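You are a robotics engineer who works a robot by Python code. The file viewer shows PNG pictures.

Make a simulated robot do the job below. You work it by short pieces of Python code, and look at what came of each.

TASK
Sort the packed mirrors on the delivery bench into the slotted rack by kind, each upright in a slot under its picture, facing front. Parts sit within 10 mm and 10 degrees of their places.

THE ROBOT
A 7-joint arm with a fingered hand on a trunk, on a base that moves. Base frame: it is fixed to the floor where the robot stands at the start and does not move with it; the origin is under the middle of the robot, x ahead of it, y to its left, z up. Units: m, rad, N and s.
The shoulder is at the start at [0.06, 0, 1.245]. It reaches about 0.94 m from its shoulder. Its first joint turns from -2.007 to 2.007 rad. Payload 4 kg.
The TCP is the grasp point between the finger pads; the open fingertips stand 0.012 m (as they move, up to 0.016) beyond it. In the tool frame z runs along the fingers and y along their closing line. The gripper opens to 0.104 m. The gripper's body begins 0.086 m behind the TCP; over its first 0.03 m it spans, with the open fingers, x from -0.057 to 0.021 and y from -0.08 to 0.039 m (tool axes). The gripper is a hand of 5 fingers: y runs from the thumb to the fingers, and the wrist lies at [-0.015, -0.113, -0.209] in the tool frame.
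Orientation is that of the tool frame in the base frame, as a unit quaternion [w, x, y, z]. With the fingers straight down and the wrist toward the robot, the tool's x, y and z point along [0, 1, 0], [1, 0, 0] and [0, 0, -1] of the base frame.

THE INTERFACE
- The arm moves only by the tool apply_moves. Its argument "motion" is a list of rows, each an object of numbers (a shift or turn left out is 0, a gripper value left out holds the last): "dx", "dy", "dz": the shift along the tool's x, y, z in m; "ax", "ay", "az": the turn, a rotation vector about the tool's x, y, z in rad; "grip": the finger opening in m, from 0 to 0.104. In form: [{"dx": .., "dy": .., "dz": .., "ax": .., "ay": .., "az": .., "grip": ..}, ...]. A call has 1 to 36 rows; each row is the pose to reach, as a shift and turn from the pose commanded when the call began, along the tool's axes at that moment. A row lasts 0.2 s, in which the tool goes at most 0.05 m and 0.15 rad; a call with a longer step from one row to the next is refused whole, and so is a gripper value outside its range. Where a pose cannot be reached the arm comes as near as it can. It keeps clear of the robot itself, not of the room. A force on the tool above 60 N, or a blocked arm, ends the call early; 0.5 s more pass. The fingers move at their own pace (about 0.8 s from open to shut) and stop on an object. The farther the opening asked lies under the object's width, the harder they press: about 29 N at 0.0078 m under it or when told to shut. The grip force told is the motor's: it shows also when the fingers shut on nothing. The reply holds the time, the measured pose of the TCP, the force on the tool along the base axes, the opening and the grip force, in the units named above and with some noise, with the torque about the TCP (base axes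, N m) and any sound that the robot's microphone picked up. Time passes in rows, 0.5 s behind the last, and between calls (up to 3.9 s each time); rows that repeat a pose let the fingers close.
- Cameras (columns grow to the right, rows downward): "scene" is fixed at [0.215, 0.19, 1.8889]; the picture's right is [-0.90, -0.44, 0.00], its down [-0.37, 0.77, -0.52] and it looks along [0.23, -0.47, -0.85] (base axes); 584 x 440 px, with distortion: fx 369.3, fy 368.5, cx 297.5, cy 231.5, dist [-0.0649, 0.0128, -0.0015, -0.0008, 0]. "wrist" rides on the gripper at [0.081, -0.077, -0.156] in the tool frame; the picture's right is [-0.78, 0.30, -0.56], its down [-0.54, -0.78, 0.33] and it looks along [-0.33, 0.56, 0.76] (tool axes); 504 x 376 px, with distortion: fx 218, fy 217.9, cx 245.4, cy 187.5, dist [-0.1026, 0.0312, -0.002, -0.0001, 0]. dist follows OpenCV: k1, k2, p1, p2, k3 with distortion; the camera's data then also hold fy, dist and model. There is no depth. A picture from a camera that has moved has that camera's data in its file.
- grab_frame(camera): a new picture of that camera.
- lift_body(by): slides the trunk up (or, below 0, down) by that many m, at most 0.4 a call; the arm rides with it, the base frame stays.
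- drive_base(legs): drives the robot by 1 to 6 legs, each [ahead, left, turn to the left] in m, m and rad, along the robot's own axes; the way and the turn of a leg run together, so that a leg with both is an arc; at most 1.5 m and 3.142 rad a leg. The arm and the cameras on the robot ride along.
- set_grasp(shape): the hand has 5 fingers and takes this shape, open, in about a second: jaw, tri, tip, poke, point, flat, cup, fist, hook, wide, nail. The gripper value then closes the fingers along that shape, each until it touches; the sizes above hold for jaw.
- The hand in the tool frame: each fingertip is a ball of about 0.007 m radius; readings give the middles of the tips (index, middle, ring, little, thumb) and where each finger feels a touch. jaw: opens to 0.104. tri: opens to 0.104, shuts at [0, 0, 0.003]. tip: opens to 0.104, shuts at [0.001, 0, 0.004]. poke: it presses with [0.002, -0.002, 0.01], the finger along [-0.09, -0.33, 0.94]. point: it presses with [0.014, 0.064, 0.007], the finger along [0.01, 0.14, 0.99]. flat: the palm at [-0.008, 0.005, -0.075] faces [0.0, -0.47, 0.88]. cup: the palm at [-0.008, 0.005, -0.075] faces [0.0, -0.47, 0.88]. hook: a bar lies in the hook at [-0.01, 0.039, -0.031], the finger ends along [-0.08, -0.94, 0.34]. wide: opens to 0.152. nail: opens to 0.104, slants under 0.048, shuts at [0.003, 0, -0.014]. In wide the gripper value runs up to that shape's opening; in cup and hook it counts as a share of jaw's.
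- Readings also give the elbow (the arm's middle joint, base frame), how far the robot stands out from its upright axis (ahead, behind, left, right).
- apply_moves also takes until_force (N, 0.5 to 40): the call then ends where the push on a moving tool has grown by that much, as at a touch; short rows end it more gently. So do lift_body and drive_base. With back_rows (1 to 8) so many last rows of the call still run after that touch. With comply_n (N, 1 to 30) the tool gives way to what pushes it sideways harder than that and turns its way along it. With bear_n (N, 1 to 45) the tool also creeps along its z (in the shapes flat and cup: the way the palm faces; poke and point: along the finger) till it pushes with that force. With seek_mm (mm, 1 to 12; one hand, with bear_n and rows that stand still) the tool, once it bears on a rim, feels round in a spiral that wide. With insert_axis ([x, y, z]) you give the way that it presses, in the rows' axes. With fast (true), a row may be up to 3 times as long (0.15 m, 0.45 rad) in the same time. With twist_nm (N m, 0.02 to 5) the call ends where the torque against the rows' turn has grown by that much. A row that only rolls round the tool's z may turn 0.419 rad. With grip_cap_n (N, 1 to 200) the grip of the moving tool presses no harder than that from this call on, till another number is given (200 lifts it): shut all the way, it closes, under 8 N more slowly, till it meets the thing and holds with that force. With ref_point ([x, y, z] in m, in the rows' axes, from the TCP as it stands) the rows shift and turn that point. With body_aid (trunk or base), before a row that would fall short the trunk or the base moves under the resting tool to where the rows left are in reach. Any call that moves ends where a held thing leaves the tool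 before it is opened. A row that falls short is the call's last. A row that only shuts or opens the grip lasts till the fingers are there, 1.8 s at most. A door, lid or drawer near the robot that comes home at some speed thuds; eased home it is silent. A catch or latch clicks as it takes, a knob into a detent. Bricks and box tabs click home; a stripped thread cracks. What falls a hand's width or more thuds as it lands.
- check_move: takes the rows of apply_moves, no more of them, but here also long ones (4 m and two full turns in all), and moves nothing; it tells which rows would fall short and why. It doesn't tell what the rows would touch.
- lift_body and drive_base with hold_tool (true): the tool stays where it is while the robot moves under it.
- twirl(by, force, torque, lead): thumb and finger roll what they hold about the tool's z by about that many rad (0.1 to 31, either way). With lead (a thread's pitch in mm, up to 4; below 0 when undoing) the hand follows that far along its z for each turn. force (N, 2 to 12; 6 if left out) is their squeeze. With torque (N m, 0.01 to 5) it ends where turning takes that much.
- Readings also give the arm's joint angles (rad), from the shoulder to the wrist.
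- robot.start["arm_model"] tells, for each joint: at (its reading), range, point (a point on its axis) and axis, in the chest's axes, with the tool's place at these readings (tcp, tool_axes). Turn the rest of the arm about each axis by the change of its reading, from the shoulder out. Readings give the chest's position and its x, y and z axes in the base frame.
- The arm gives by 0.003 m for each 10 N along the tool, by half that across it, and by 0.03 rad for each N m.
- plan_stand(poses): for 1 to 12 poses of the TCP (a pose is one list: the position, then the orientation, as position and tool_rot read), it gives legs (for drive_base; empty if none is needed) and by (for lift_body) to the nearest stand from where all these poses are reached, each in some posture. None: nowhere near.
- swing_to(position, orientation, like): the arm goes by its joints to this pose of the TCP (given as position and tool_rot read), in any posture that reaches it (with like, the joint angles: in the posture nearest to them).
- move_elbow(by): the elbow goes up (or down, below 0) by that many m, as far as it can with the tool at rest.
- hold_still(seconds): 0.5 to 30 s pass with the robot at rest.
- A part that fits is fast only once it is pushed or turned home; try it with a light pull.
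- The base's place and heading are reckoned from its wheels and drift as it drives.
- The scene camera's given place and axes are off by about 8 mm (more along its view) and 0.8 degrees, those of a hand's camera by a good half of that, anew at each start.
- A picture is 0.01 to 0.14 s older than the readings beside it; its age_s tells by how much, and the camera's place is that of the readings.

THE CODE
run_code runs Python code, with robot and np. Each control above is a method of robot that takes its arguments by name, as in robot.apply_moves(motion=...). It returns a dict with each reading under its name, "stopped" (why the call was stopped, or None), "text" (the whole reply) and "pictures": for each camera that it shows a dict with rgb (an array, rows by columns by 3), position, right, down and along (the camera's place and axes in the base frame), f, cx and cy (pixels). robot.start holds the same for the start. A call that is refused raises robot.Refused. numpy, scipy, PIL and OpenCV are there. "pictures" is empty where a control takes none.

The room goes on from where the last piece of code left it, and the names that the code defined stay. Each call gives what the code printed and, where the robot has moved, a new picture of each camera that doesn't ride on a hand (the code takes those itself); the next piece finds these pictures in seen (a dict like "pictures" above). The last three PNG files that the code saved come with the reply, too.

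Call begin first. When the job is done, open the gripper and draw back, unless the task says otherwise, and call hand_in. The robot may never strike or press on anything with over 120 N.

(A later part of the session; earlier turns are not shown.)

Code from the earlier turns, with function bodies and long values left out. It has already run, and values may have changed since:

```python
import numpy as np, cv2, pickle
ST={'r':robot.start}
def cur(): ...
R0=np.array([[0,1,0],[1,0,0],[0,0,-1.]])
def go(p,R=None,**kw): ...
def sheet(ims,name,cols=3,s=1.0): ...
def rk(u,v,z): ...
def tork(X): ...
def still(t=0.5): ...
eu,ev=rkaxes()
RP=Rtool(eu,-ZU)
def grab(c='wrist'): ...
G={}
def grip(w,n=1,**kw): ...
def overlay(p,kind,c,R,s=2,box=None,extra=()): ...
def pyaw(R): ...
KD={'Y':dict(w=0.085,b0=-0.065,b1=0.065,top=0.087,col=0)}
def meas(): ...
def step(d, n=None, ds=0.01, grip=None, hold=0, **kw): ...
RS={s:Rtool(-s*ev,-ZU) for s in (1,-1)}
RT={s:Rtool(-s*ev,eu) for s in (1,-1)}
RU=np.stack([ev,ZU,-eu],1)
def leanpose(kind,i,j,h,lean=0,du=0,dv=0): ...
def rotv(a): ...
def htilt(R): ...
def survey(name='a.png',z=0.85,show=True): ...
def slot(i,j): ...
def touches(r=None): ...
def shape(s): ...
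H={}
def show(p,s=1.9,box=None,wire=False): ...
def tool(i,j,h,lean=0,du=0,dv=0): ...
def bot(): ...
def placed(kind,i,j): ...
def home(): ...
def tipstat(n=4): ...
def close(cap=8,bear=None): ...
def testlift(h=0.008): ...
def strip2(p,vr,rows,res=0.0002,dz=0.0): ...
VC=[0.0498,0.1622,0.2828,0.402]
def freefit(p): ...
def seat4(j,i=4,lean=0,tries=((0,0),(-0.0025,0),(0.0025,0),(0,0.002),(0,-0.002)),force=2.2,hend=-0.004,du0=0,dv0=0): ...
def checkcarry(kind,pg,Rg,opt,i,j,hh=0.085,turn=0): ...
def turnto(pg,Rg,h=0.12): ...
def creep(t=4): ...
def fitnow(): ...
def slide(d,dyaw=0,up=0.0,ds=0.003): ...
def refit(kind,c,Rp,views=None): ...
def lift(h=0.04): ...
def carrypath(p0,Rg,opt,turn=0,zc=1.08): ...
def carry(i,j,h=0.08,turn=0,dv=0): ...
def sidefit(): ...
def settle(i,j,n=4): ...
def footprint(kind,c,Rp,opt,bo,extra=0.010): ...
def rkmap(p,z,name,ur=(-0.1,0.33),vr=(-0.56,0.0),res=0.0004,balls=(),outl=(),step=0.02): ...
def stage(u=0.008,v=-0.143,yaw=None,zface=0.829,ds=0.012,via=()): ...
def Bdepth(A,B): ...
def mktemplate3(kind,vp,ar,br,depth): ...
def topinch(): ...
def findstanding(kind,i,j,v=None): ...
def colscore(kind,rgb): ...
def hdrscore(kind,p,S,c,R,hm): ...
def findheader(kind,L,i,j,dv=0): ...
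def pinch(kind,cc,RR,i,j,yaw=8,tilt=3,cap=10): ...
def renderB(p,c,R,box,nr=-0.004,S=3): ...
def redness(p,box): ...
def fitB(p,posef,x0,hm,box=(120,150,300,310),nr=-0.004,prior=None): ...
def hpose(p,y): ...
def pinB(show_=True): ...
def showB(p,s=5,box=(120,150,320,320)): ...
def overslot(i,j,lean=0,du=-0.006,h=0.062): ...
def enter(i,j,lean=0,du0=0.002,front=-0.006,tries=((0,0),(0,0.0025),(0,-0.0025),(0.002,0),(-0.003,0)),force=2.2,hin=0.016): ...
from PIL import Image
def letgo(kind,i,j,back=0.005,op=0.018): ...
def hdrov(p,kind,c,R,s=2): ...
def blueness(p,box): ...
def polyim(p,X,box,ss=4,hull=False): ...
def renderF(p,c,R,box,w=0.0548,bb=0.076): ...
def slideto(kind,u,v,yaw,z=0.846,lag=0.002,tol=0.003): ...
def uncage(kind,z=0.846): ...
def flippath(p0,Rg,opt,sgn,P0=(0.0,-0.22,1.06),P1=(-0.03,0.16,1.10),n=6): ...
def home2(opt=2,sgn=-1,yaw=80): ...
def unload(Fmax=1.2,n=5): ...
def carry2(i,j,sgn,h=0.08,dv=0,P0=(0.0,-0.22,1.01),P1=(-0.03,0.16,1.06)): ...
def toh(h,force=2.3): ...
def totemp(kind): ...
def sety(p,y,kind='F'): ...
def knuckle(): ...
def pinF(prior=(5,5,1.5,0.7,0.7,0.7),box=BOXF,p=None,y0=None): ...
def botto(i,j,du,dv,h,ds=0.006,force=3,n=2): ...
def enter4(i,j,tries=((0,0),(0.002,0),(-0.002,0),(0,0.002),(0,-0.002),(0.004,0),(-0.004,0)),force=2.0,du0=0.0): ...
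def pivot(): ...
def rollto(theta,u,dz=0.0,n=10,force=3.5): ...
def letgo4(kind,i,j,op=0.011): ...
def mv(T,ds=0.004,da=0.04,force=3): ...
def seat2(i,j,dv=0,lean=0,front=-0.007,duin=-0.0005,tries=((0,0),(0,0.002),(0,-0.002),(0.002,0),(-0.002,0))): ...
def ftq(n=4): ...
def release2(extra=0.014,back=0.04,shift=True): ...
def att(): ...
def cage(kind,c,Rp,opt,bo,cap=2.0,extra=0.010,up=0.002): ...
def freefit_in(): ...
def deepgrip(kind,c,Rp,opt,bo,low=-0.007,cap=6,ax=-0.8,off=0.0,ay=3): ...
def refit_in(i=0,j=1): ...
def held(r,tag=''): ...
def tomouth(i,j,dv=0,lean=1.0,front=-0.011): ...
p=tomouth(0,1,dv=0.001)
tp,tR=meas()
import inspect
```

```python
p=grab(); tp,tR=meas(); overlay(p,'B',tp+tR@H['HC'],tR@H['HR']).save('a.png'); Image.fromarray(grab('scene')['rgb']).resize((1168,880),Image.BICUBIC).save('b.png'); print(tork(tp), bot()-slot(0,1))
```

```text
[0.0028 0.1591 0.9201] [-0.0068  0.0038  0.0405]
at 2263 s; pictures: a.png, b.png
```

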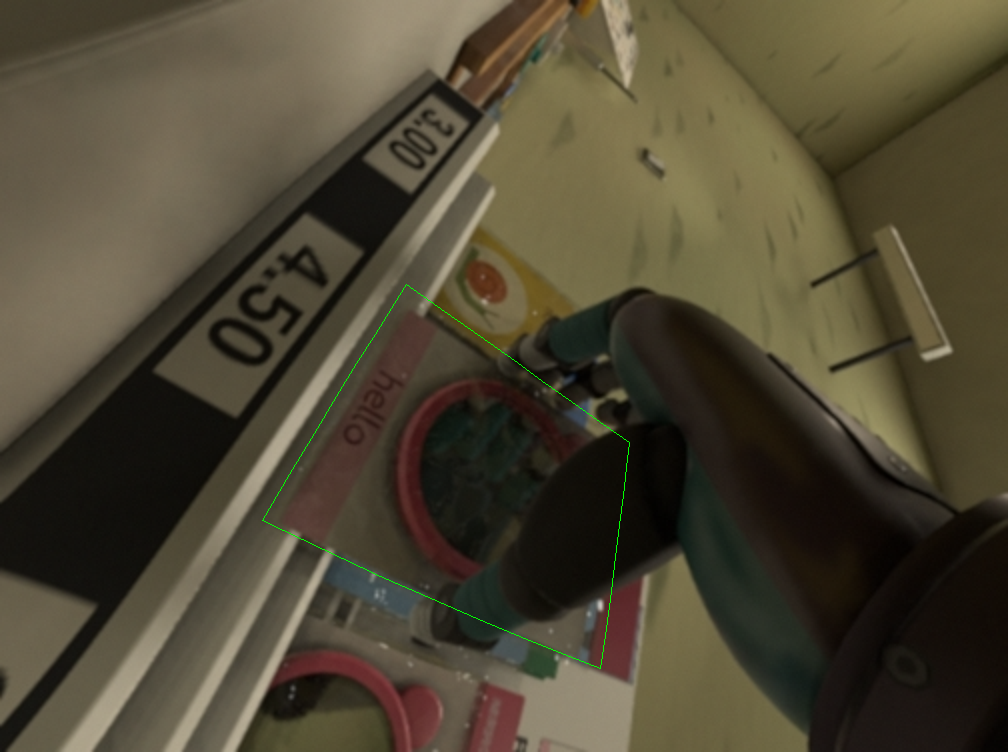

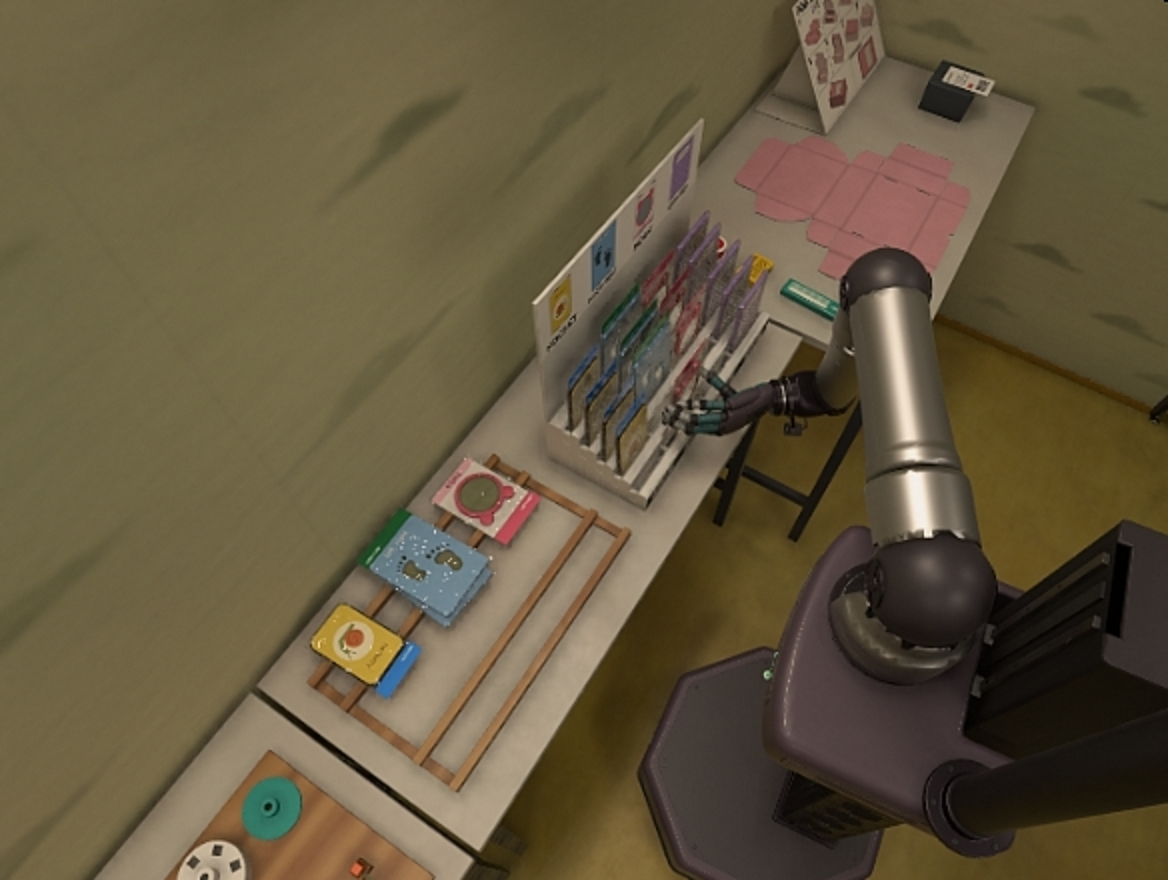

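```python
def tiltabout(a,d=(0,0,0),force=3):
    tp,tR=cur(); mp,mR=meas(); P=rk(*bot())+(tp-mp); Rr=rotv(a)
    return held(go(P+Rr@(tp-P)+np.array(d,float),Rr@tR,ds=0.002,da=0.02,until_force=force))
r=tiltabout(2.0,-eu*0.002); r=still(0.5); print(bot()-slot(0,1),att(),r['mean force'])
r=held(step([0,0,-0.02],ds=0.0012,until_force=2)); r2=still(0.5); print(r['stopped'],bot()-slot(0,1),r2['mean force'],touches(r2))
p=grab(); tp,tR=meas(); overlay(p,'B',tp+tR@H['HC'],tR@H['HR']).save('a.png')
```

```text
[-0.008   0.0042  0.0395] [-0.3 -2.   0.7] [0.12, -0.02, -0.37]
None [-0.0082  0.0033  0.0211] [-0.35, -0.52, -0.72] touch: [[0.0056, 0.0472, -0.0034], [-0.0111, 0.0465, 0.0042], [-0.028, 0.0463, -0.0002], -, [0.0011, -0.0551, -0.0054]]
at 2269 s; pictures: scene, a.png
```

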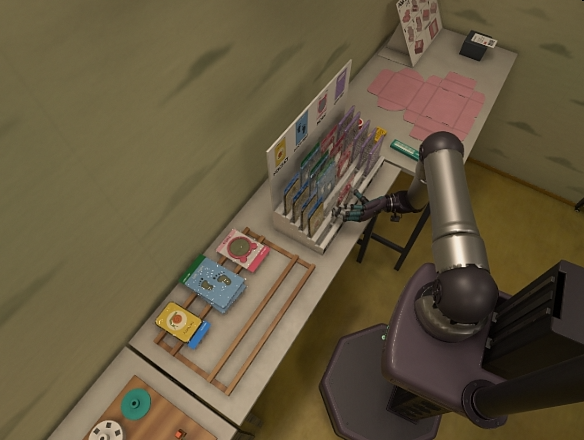

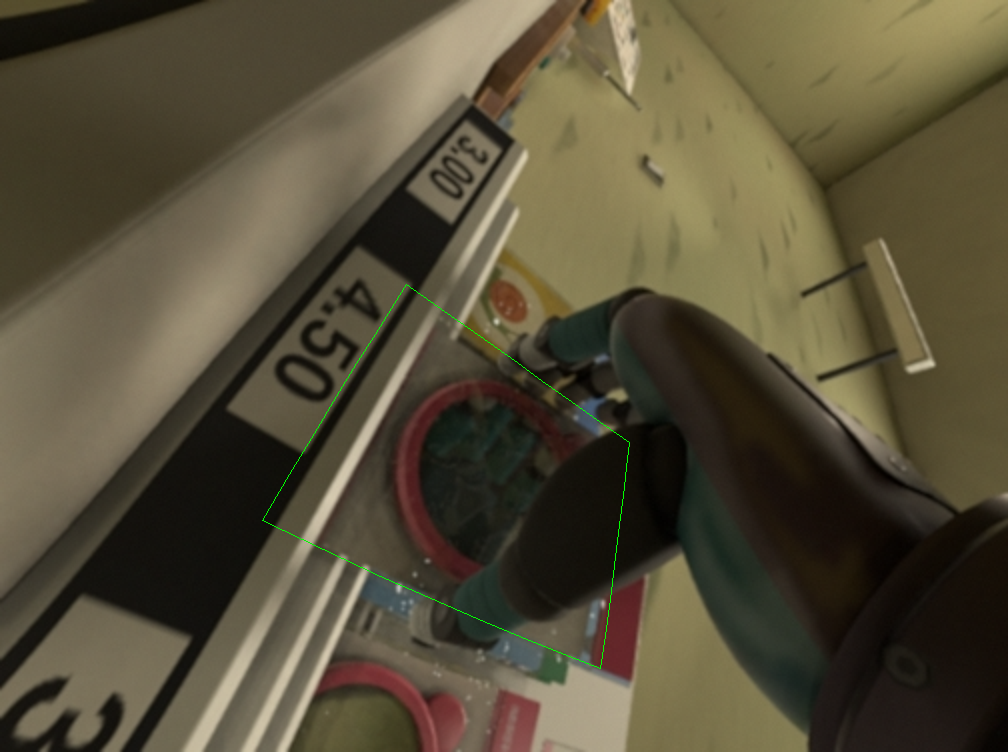

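```python
for k in range(3):
    b=bot()-slot(0,1)
    r=held(step([0,0,-0.006-b[2]],ds=0.0015,until_force=2.0)); r2=still(0.5); b=bot()-slot(0,1); print(r['stopped'],b,r2['mean force'],touches(r2))
    if b[2]<-0.002 or r2['mean force'][2]>0.6: break
p=grab(); tp,tR=meas(); overlay(p,'B',tp+tR@H['HC'],tR@H['HR']).save('a.png')
```

```text
stopped in row 19: the force on the tool changed by as much as was asked; the commanded pose now lies on the row's line, as far along as the tool got [-0.0078  0.0033 -0.0048] [-0.58, 0.16, 0.43] touch: [[0.0043, 0.0468, -0.0032], [-0.011, 0.0462, 0.0038], [-0.0275, 0.0461, -0.0004], -, [0.0005, -0.0546, -0.0052]]
at 2274 s; pictures: scene, a.png
```

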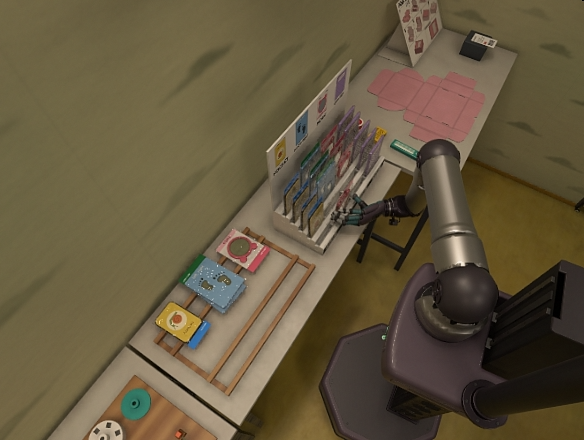

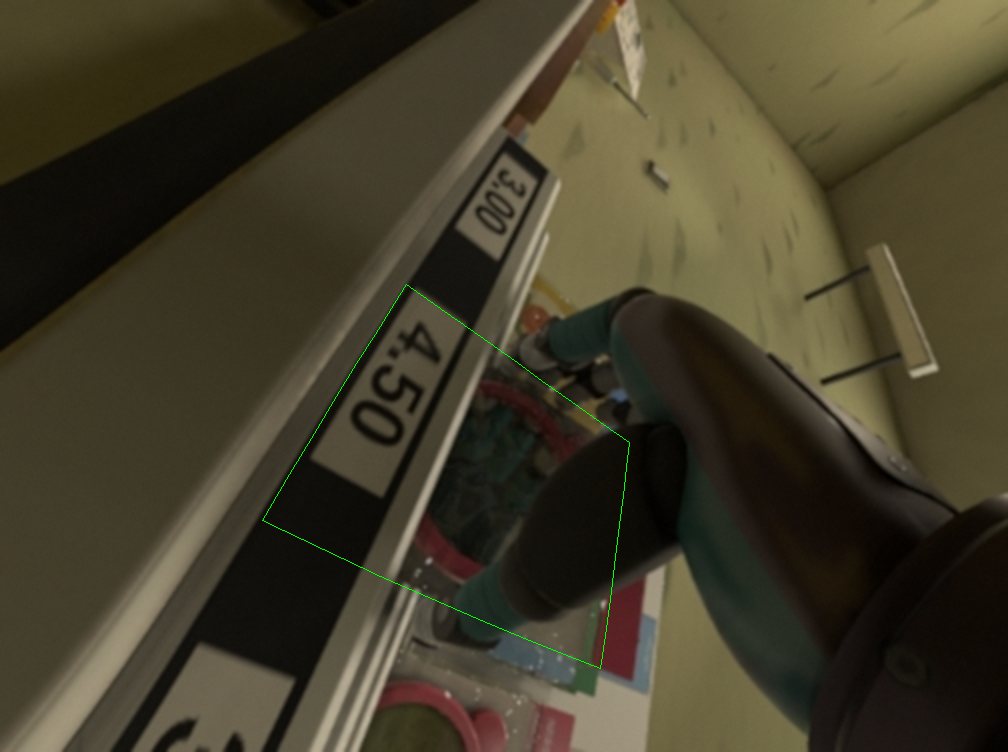

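```python
H['vtemp']=bot()[1]; vt=H['vtemp']; release2(); placed('B',0,1); topinch(); cc,RR,L=findstanding('B',0,1,vt); cc,RR=findheader('B',L,0,1,vt-VC[1]); ST['L']=L
sheet([hdrov(p,'B',cc,RR) for p in L],'a.png',cols=2,s=0.9)
```

```text
open 0.1152 no touch
standing: pivot [-0.0002  0.1626  0.9575] rot [ 2.4 -1.1 -0.1] [0.53 0.49]
header: lean -0.3 dv 0.0028 dz 0.0028 score 0.45 pivot [0.0007 0.165  0.9603]
at 2293 s; pictures: scene, a.png
```

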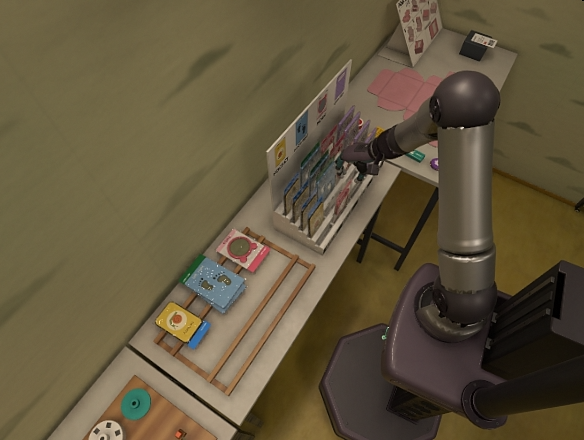

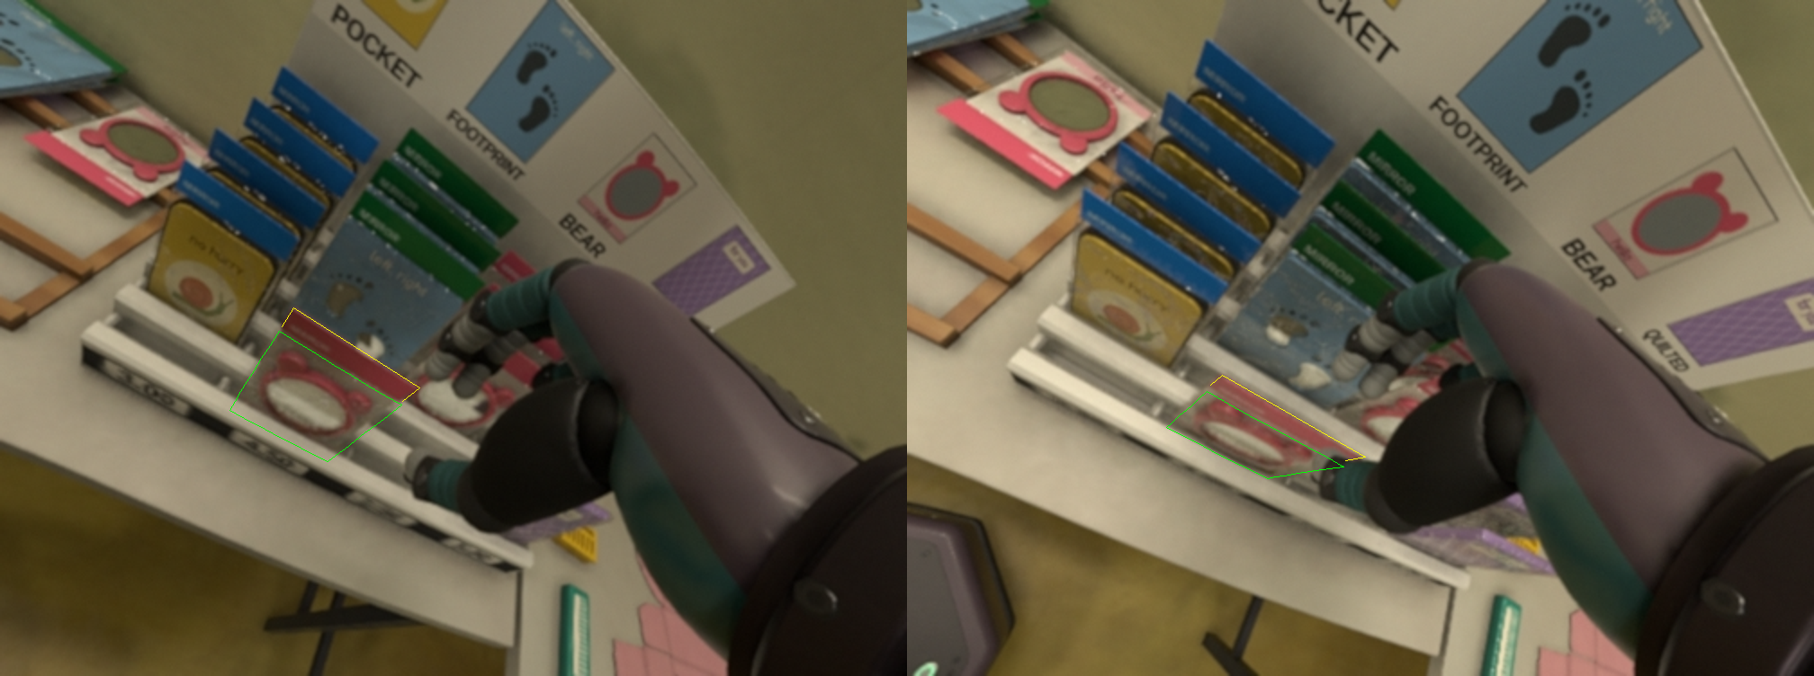

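```python
grip(0.022); pinch('B',cc,RR,0,1); p=pinB(); showB(p).save('a.png'); print(att(), knuckle(), pivot(), htilt(meas()[1]))
```

```text
pinched 0.0 9.9 [-0.07, -0.2, 0.1] touch: [[0.0081, 0.0014, 0.0041], [-0.0088, -0.0008, 0.0026], -, -, [-0.0002, -0.0008, 0.0024]]
piv [-0.0002  0.0005  0.005 ]
out [-0.16, -0.19, -0.64] touch: [[0.0089, 0.0002, 0.0034], [-0.0089, -0.0001, 0.0041], -, -, [-0.0005, -0.0006, 0.0029]]
pinB [-1.4  2.6 -0.9  0.5 -0.3 -0.2] 560 bottom [-0.0032  0.1615  0.8747]
[-1.5  2.8 -0.8] 0.04629631086113995 [0.001  0.164  1.0185] 2.998580203193202
at 2306 s; pictures: scene, a.png
```

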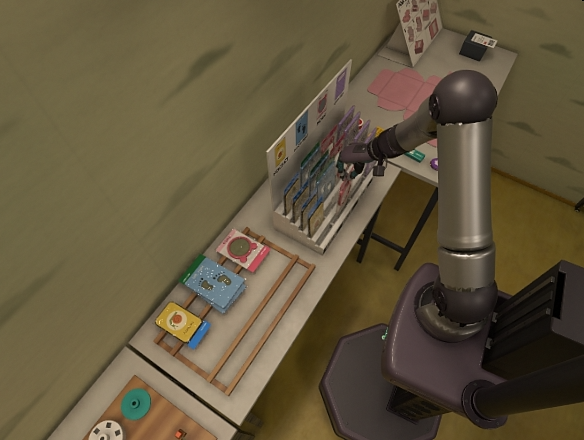

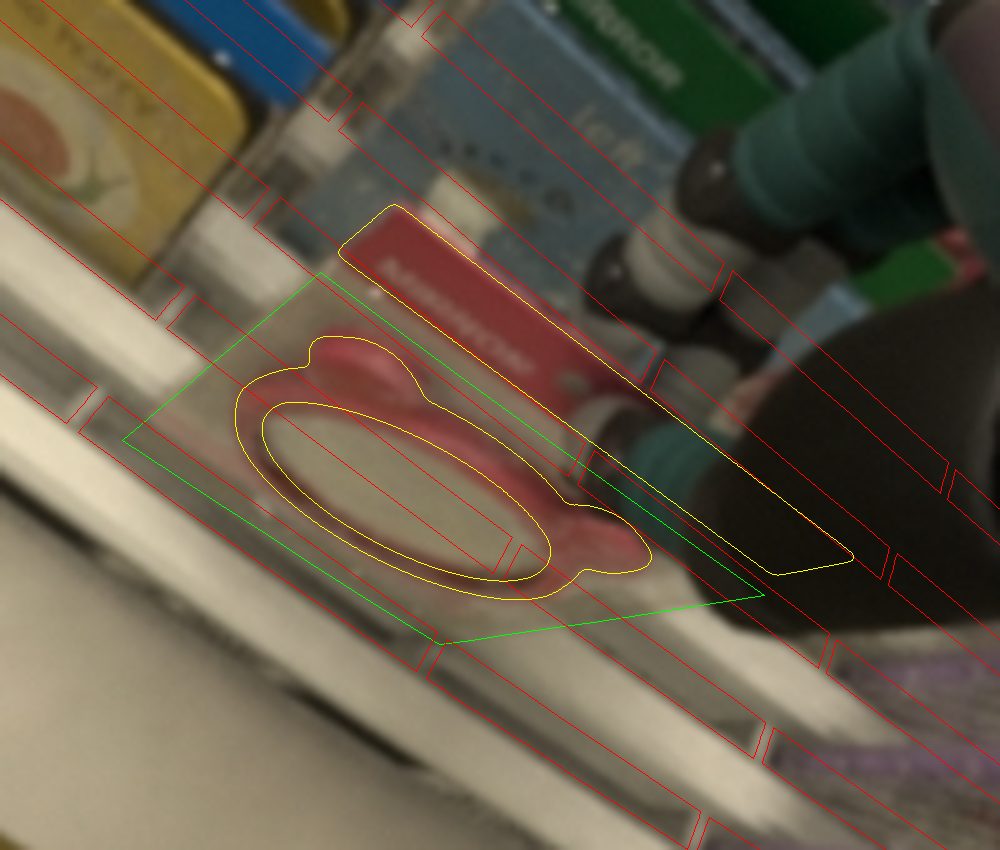

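```python
T,dz=overslot(1,2,4,-0.003,0.062); print(dz); still(); p=pinB(); showB(p).save('a.png'); Image.fromarray(p['rgb']).resize((1008,752),Image.BICUBIC).save('b.png'); print(bot()-slot(1,2),att(),knuckle(),pivot(),htilt(meas()[1]))
```

```text
-2.220446049250313e-16
pinB [-3.7  2.5 -0.6  1.3  0.3 -0.3] 2238 bottom [0.0237 0.2832 0.8939]
[-0.0085  0.0004  0.0624] [ 1.8 -0.2  0.3] 0.06029985136284954 [0.019  0.2837 1.0375] 8.50562245794821
at 2309 s; pictures: scene, a.png, b.png
```

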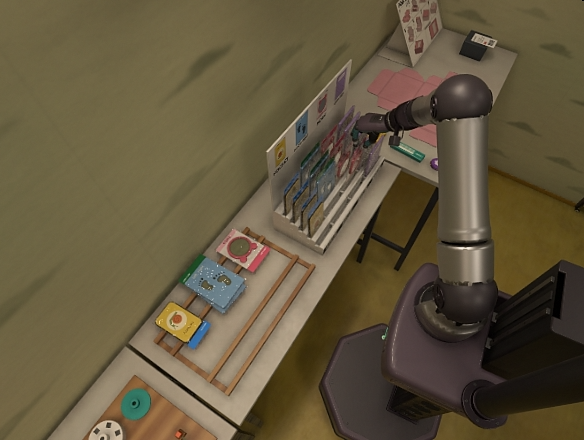

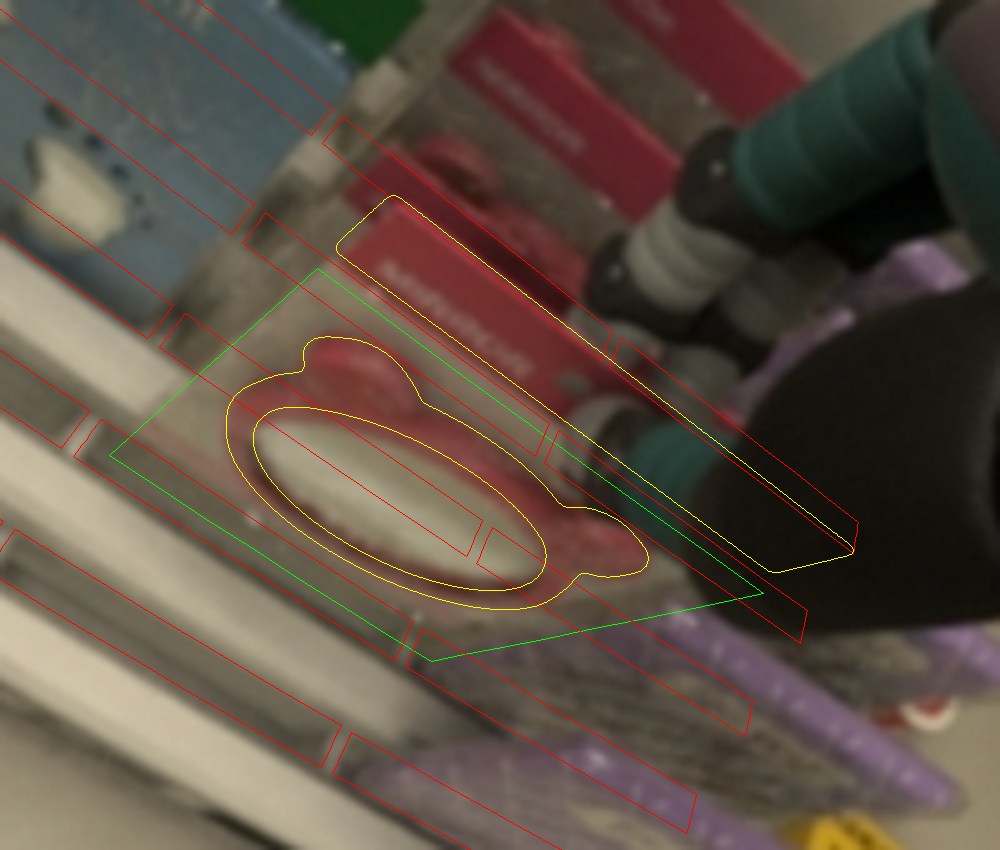

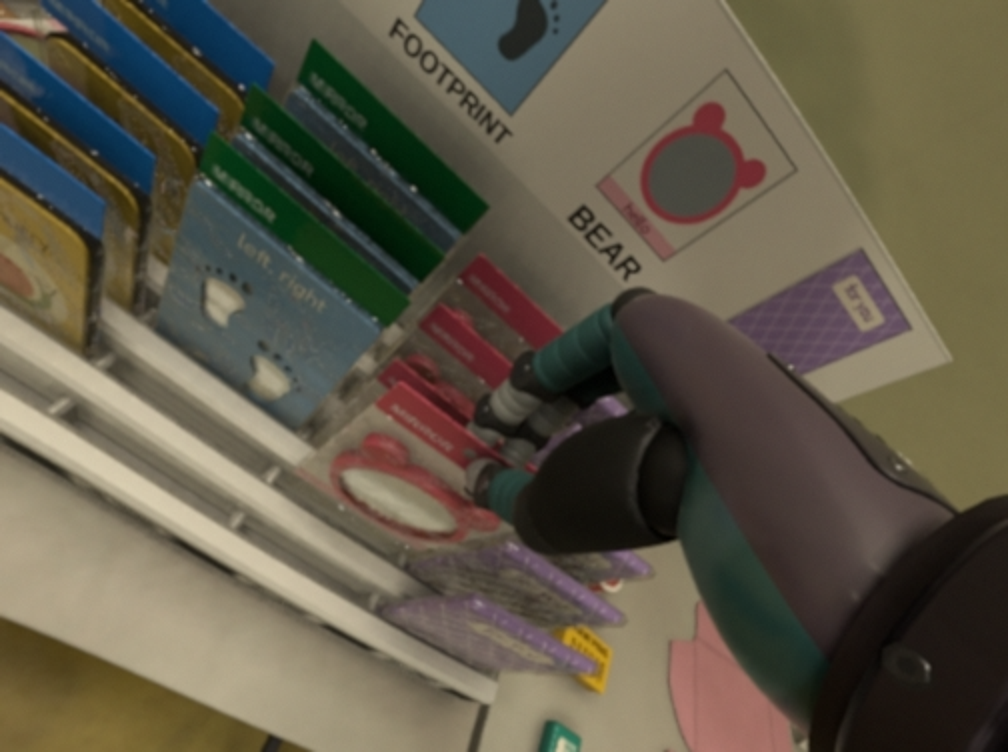

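```python
im=sety(p,[-2.3,2.6,-0.8,0.5,-0.3,-0.2],'B'); a=showB(p); print(bot()-slot(1,2),att())
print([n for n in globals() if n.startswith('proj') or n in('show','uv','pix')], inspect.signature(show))
ims=[hdrov(p,'B',*leanpose('B',2,2,0,l,np.clip(l*0.0003,-0.002,0.002)),4).crop([600,600,1200,1000]) for l in (-5,0,4,8)]
sheet(ims,'b.png',cols=2); a.save('a.png')
```

```text
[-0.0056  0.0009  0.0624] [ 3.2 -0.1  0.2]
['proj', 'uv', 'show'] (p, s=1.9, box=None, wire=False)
at 2309 s; pictures: b.png, a.png
```

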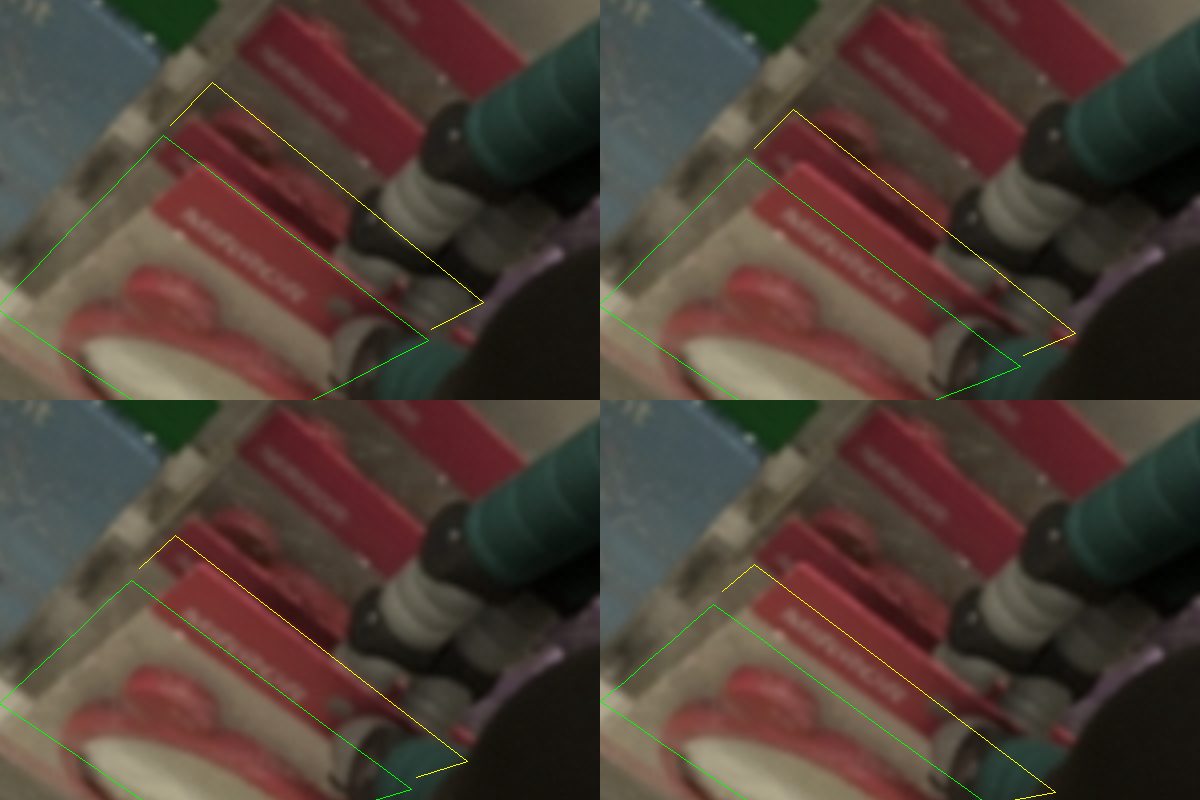

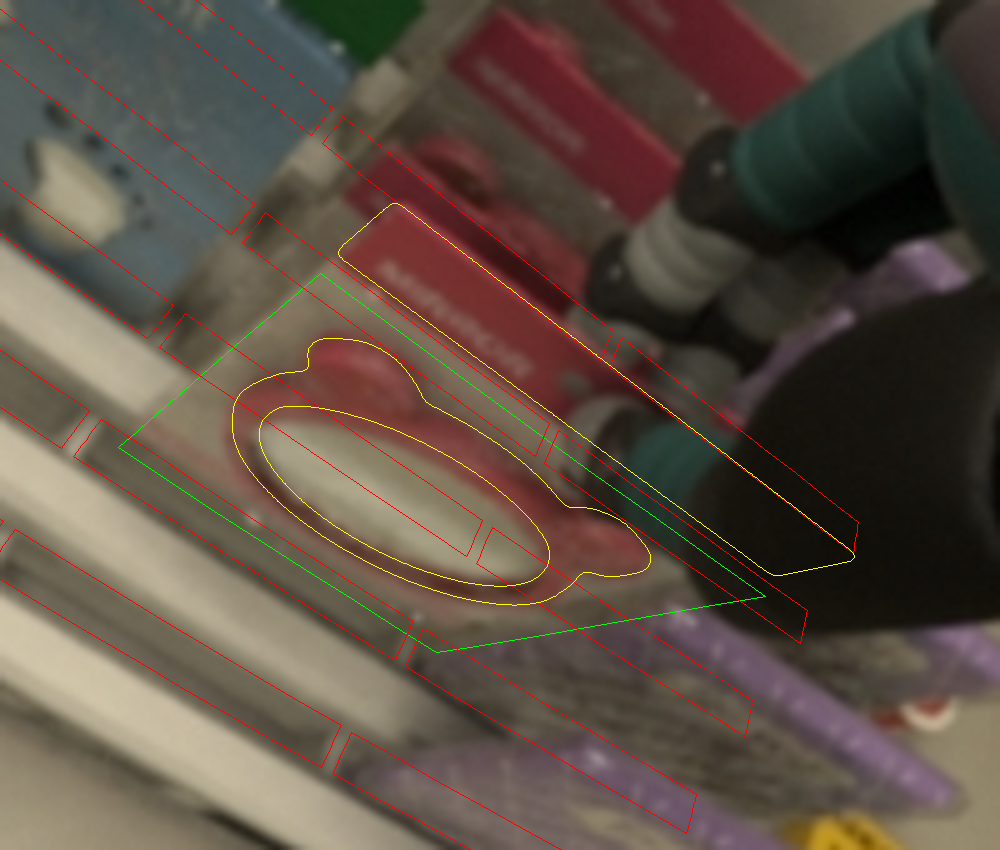

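```python
h=enter(1,2,lean=4,du0=0.001); r=still(0.7); print(r['mean force'],bot()-slot(1,2),pivot(),knuckle(),touches(r)); p=grab(); showB(p).save('a.png')
```

```text
try 0 0 [-0.0004 -0.0007  0.0377] -> [0.0003 0.0013 0.0166] free [0.0, 0.3, -1.2]
[-0.11, -0.13, -0.88] [0.0005 0.0005 0.0172] [0.0227 0.2839 0.9922] 0.0632955651290649 touch: [[0.0088, 0.0018, 0.0045], [-0.009, 0.0001, 0.0028], -, -, [-0.0002, -0.0013, 0.003]]
at 2318 s; pictures: scene, a.png
```

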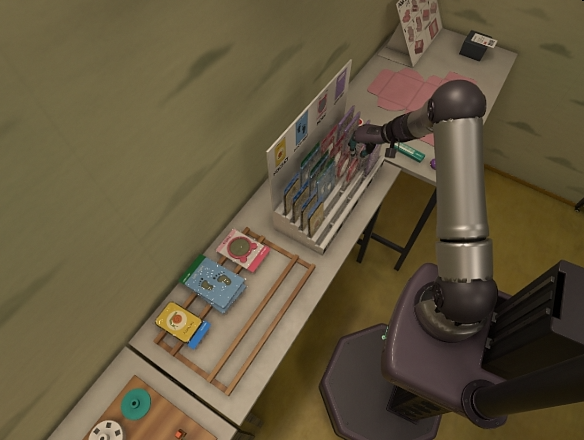

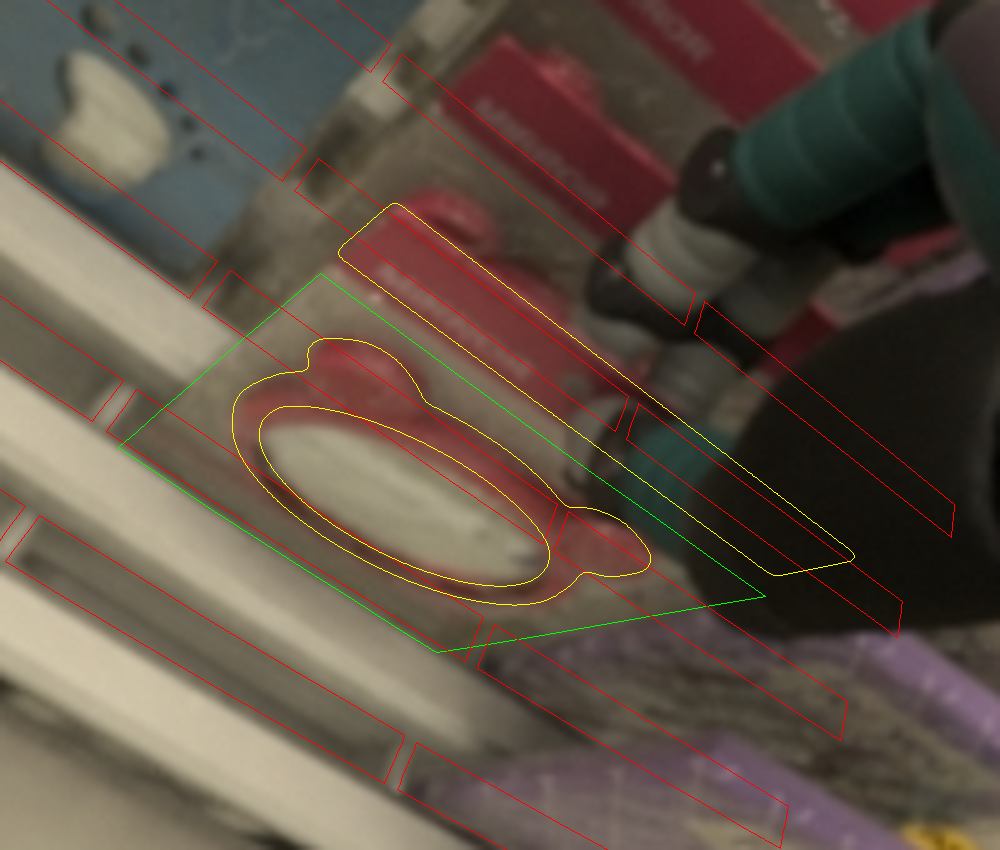

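```python
h=settle(1,2); 
if h<0.003:
    grip(0,1,grip_cap_n=6); u=slot(1,2)[0]; rollto(16,u-0.005,0.0005); rollto(22,u+0.001,0.0003)
p=grab(); Image.fromarray(p['rgb']).resize((1008,752),Image.BICUBIC).save('a.png')
```

```text
settle [0.0005 0.0006 0.0172] [ 0.06 -0.13 -0.29]
 settle [ 0.0009 -0.0014  0.0002] [ 0.07 -0.26  0.3 ]
settled [ 0.0009 -0.0014  0.0002]
roll None pivot [0.0267 0.2837 0.9755] tilt 15.7 knuckle 0.0622 [-0.06, 0.44, 0.0] touch: [[0.0092, 0.0023, 0.0032], [-0.0085, -0.0003, 0.0023], -, -, [0.001, -0.0003, 0.0037]]
roll None pivot [0.0331 0.2828 0.9763] tilt 22.1 knuckle 0.0631 [-0.3, -0.08, -0.33] touch: [[0.0091, 0.0024, 0.0024], [-0.0088, 0.0006, 0.0016], -, -, [0.0008, -0.0014, 0.0053]]
at 2331 s; pictures: scene, a.png
```

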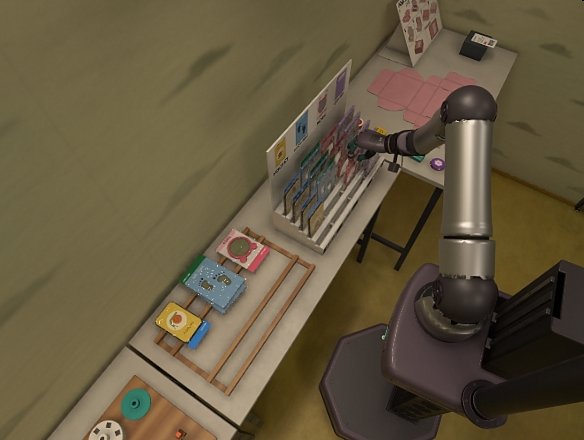

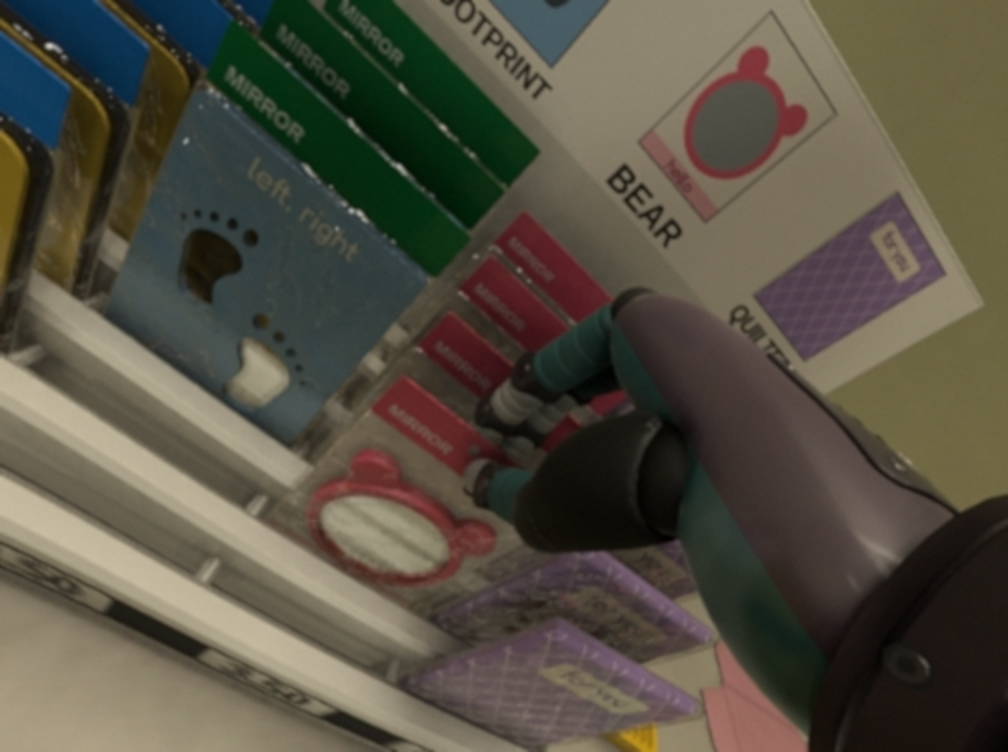

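```python
p=letgo4('B',1,2); still(); p2=grab()
for i in (1,2): c_,R_=findheader('B',[p,p2],i,2)
sheet([hdrov(q,'B',*leanpose('B',1,2,0)) for q in (p,p2)],'a.png',cols=2,s=0.9)
```

```text
open 0.0117 [-0.2, -0.12, -0.39] no touch
header: lean -2.1 dv 0.0005 dz 0.0003 score 0.45 pivot [0.0368 0.2833 0.9757]
header: lean -0.7 dv 0.0000 dz 0.0002 score 0.47 pivot [0.0659 0.2828 0.9937]
at 2337 s; pictures: scene, a.png
```

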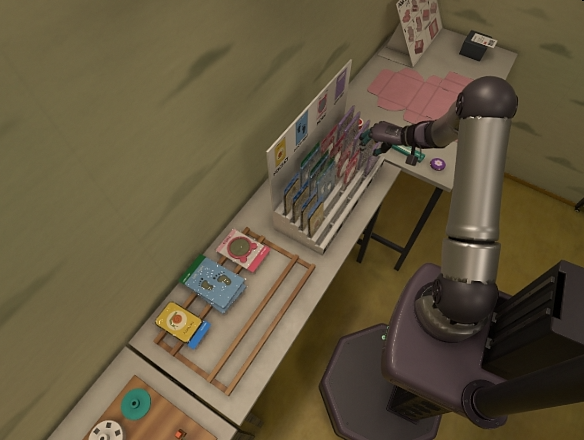

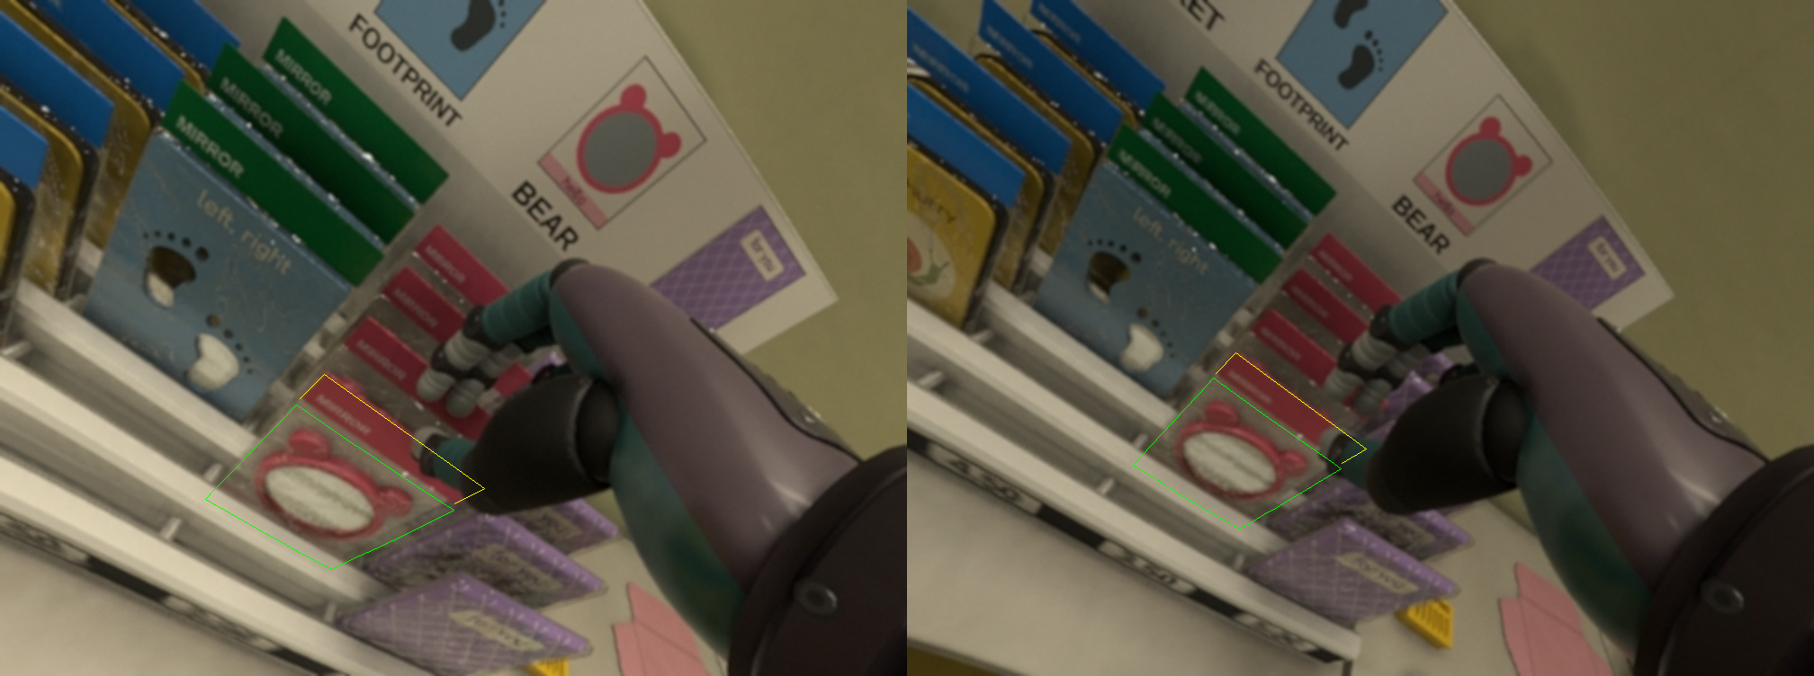

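```python
home(); shape('wide'); L=survey(); ST['L']=L; print(len(L), G['F3a'], G['B5'], G['Y5'])
sheet(L,'a.png',cols=2,s=1.5)
```

```text
home q [ 0.258  0.405  0.14   2.068 -2.22  -0.742  1.077]
q [-0.726  1.03  -0.654  1.173 -2.508 -1.063  1.878]
3 (array([ 0.655 , -0.0973,  0.8375]), array([[-0.0846,  0.9964,  0.    ],
       [-0.9964, -0.0846,  0.    ],
       [ 0.    ,  0.    ,  1.    ]])) (array([ 0.6535, -0.2406,  0.829 ]), array([[ 0.1076, -0.9942,  0.    ],
       [ 0.9942,  0.1076,  0.    ],
       [ 0.    ,  0.    ,  1.    ]])) (array([0.6868, 0.0583, 0.829 ]), array([[ 0.0574, -0.9984,  0.    ],
       [ 0.9984,  0.0574,  0.    ],
       [ 0.    ,  0.    ,  1.    ]]))
at 2350 s; pictures: scene, a.png
```

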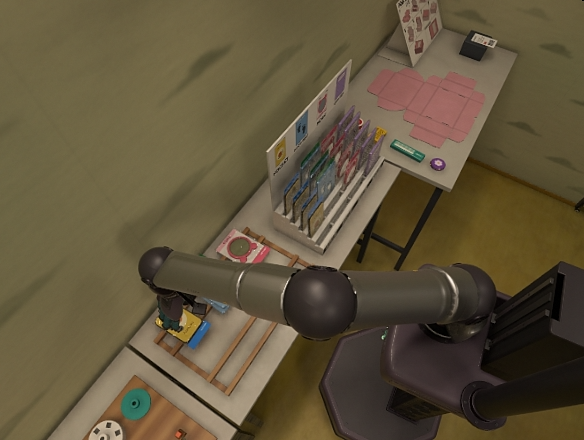

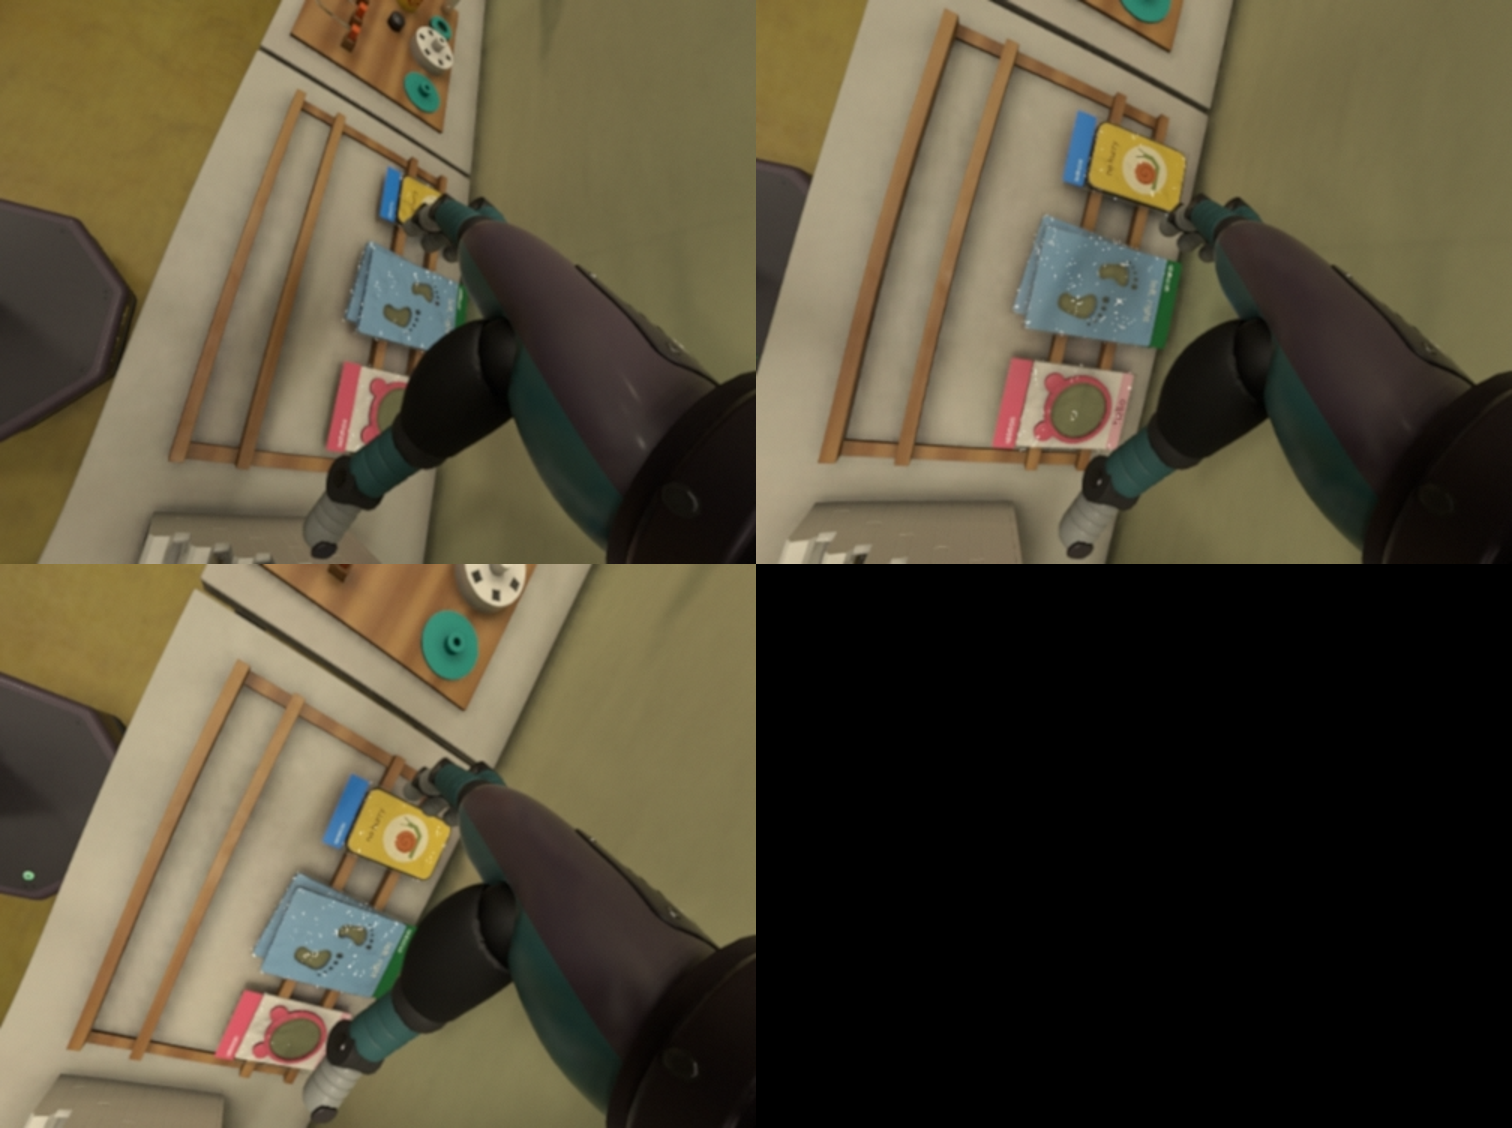

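```python
for k in ('F3a','B5','Y5'):
    G[k]=refit(k[0],*G[k],views=L[1:]); print(k,tork(G[k][0]),pyaw(G[k][1]))
a=rkmap(L[1],0.8375,None,ur=(0.08,0.34),vr=(-0.52,-0.04),res=0.0003,outl=[('F',*G['F3a'])],balls=footprint('F',*G['F3a'],1,-0.005))
b=rkmap(L[2],0.829,None,ur=(0.08,0.34),vr=(-0.52,-0.04),res=0.0003,outl=[('B',*G['B5']),('Y',*G['Y5'])])
a.save('a.png'); b.save('b.png')
```

```text
refit [-0.0005  0.0001 -0.0001] -5.3 [0.83 0.81]
F3a [ 0.2074 -0.2772  0.8375] -5.257198143299442
refit [-0.0024 -0.0014 -0.0001] 174.0 [0.74 0.61]
B5 [ 0.218  -0.1327  0.829 ] 174.0400689419296
refit [-0.0007  0.0001 -0.0006] 176.7 [0.73 0.62]
Y5 [ 0.2239 -0.4352  0.829 ] 176.72022427172203
at 2350 s; pictures: a.png, b.png
```

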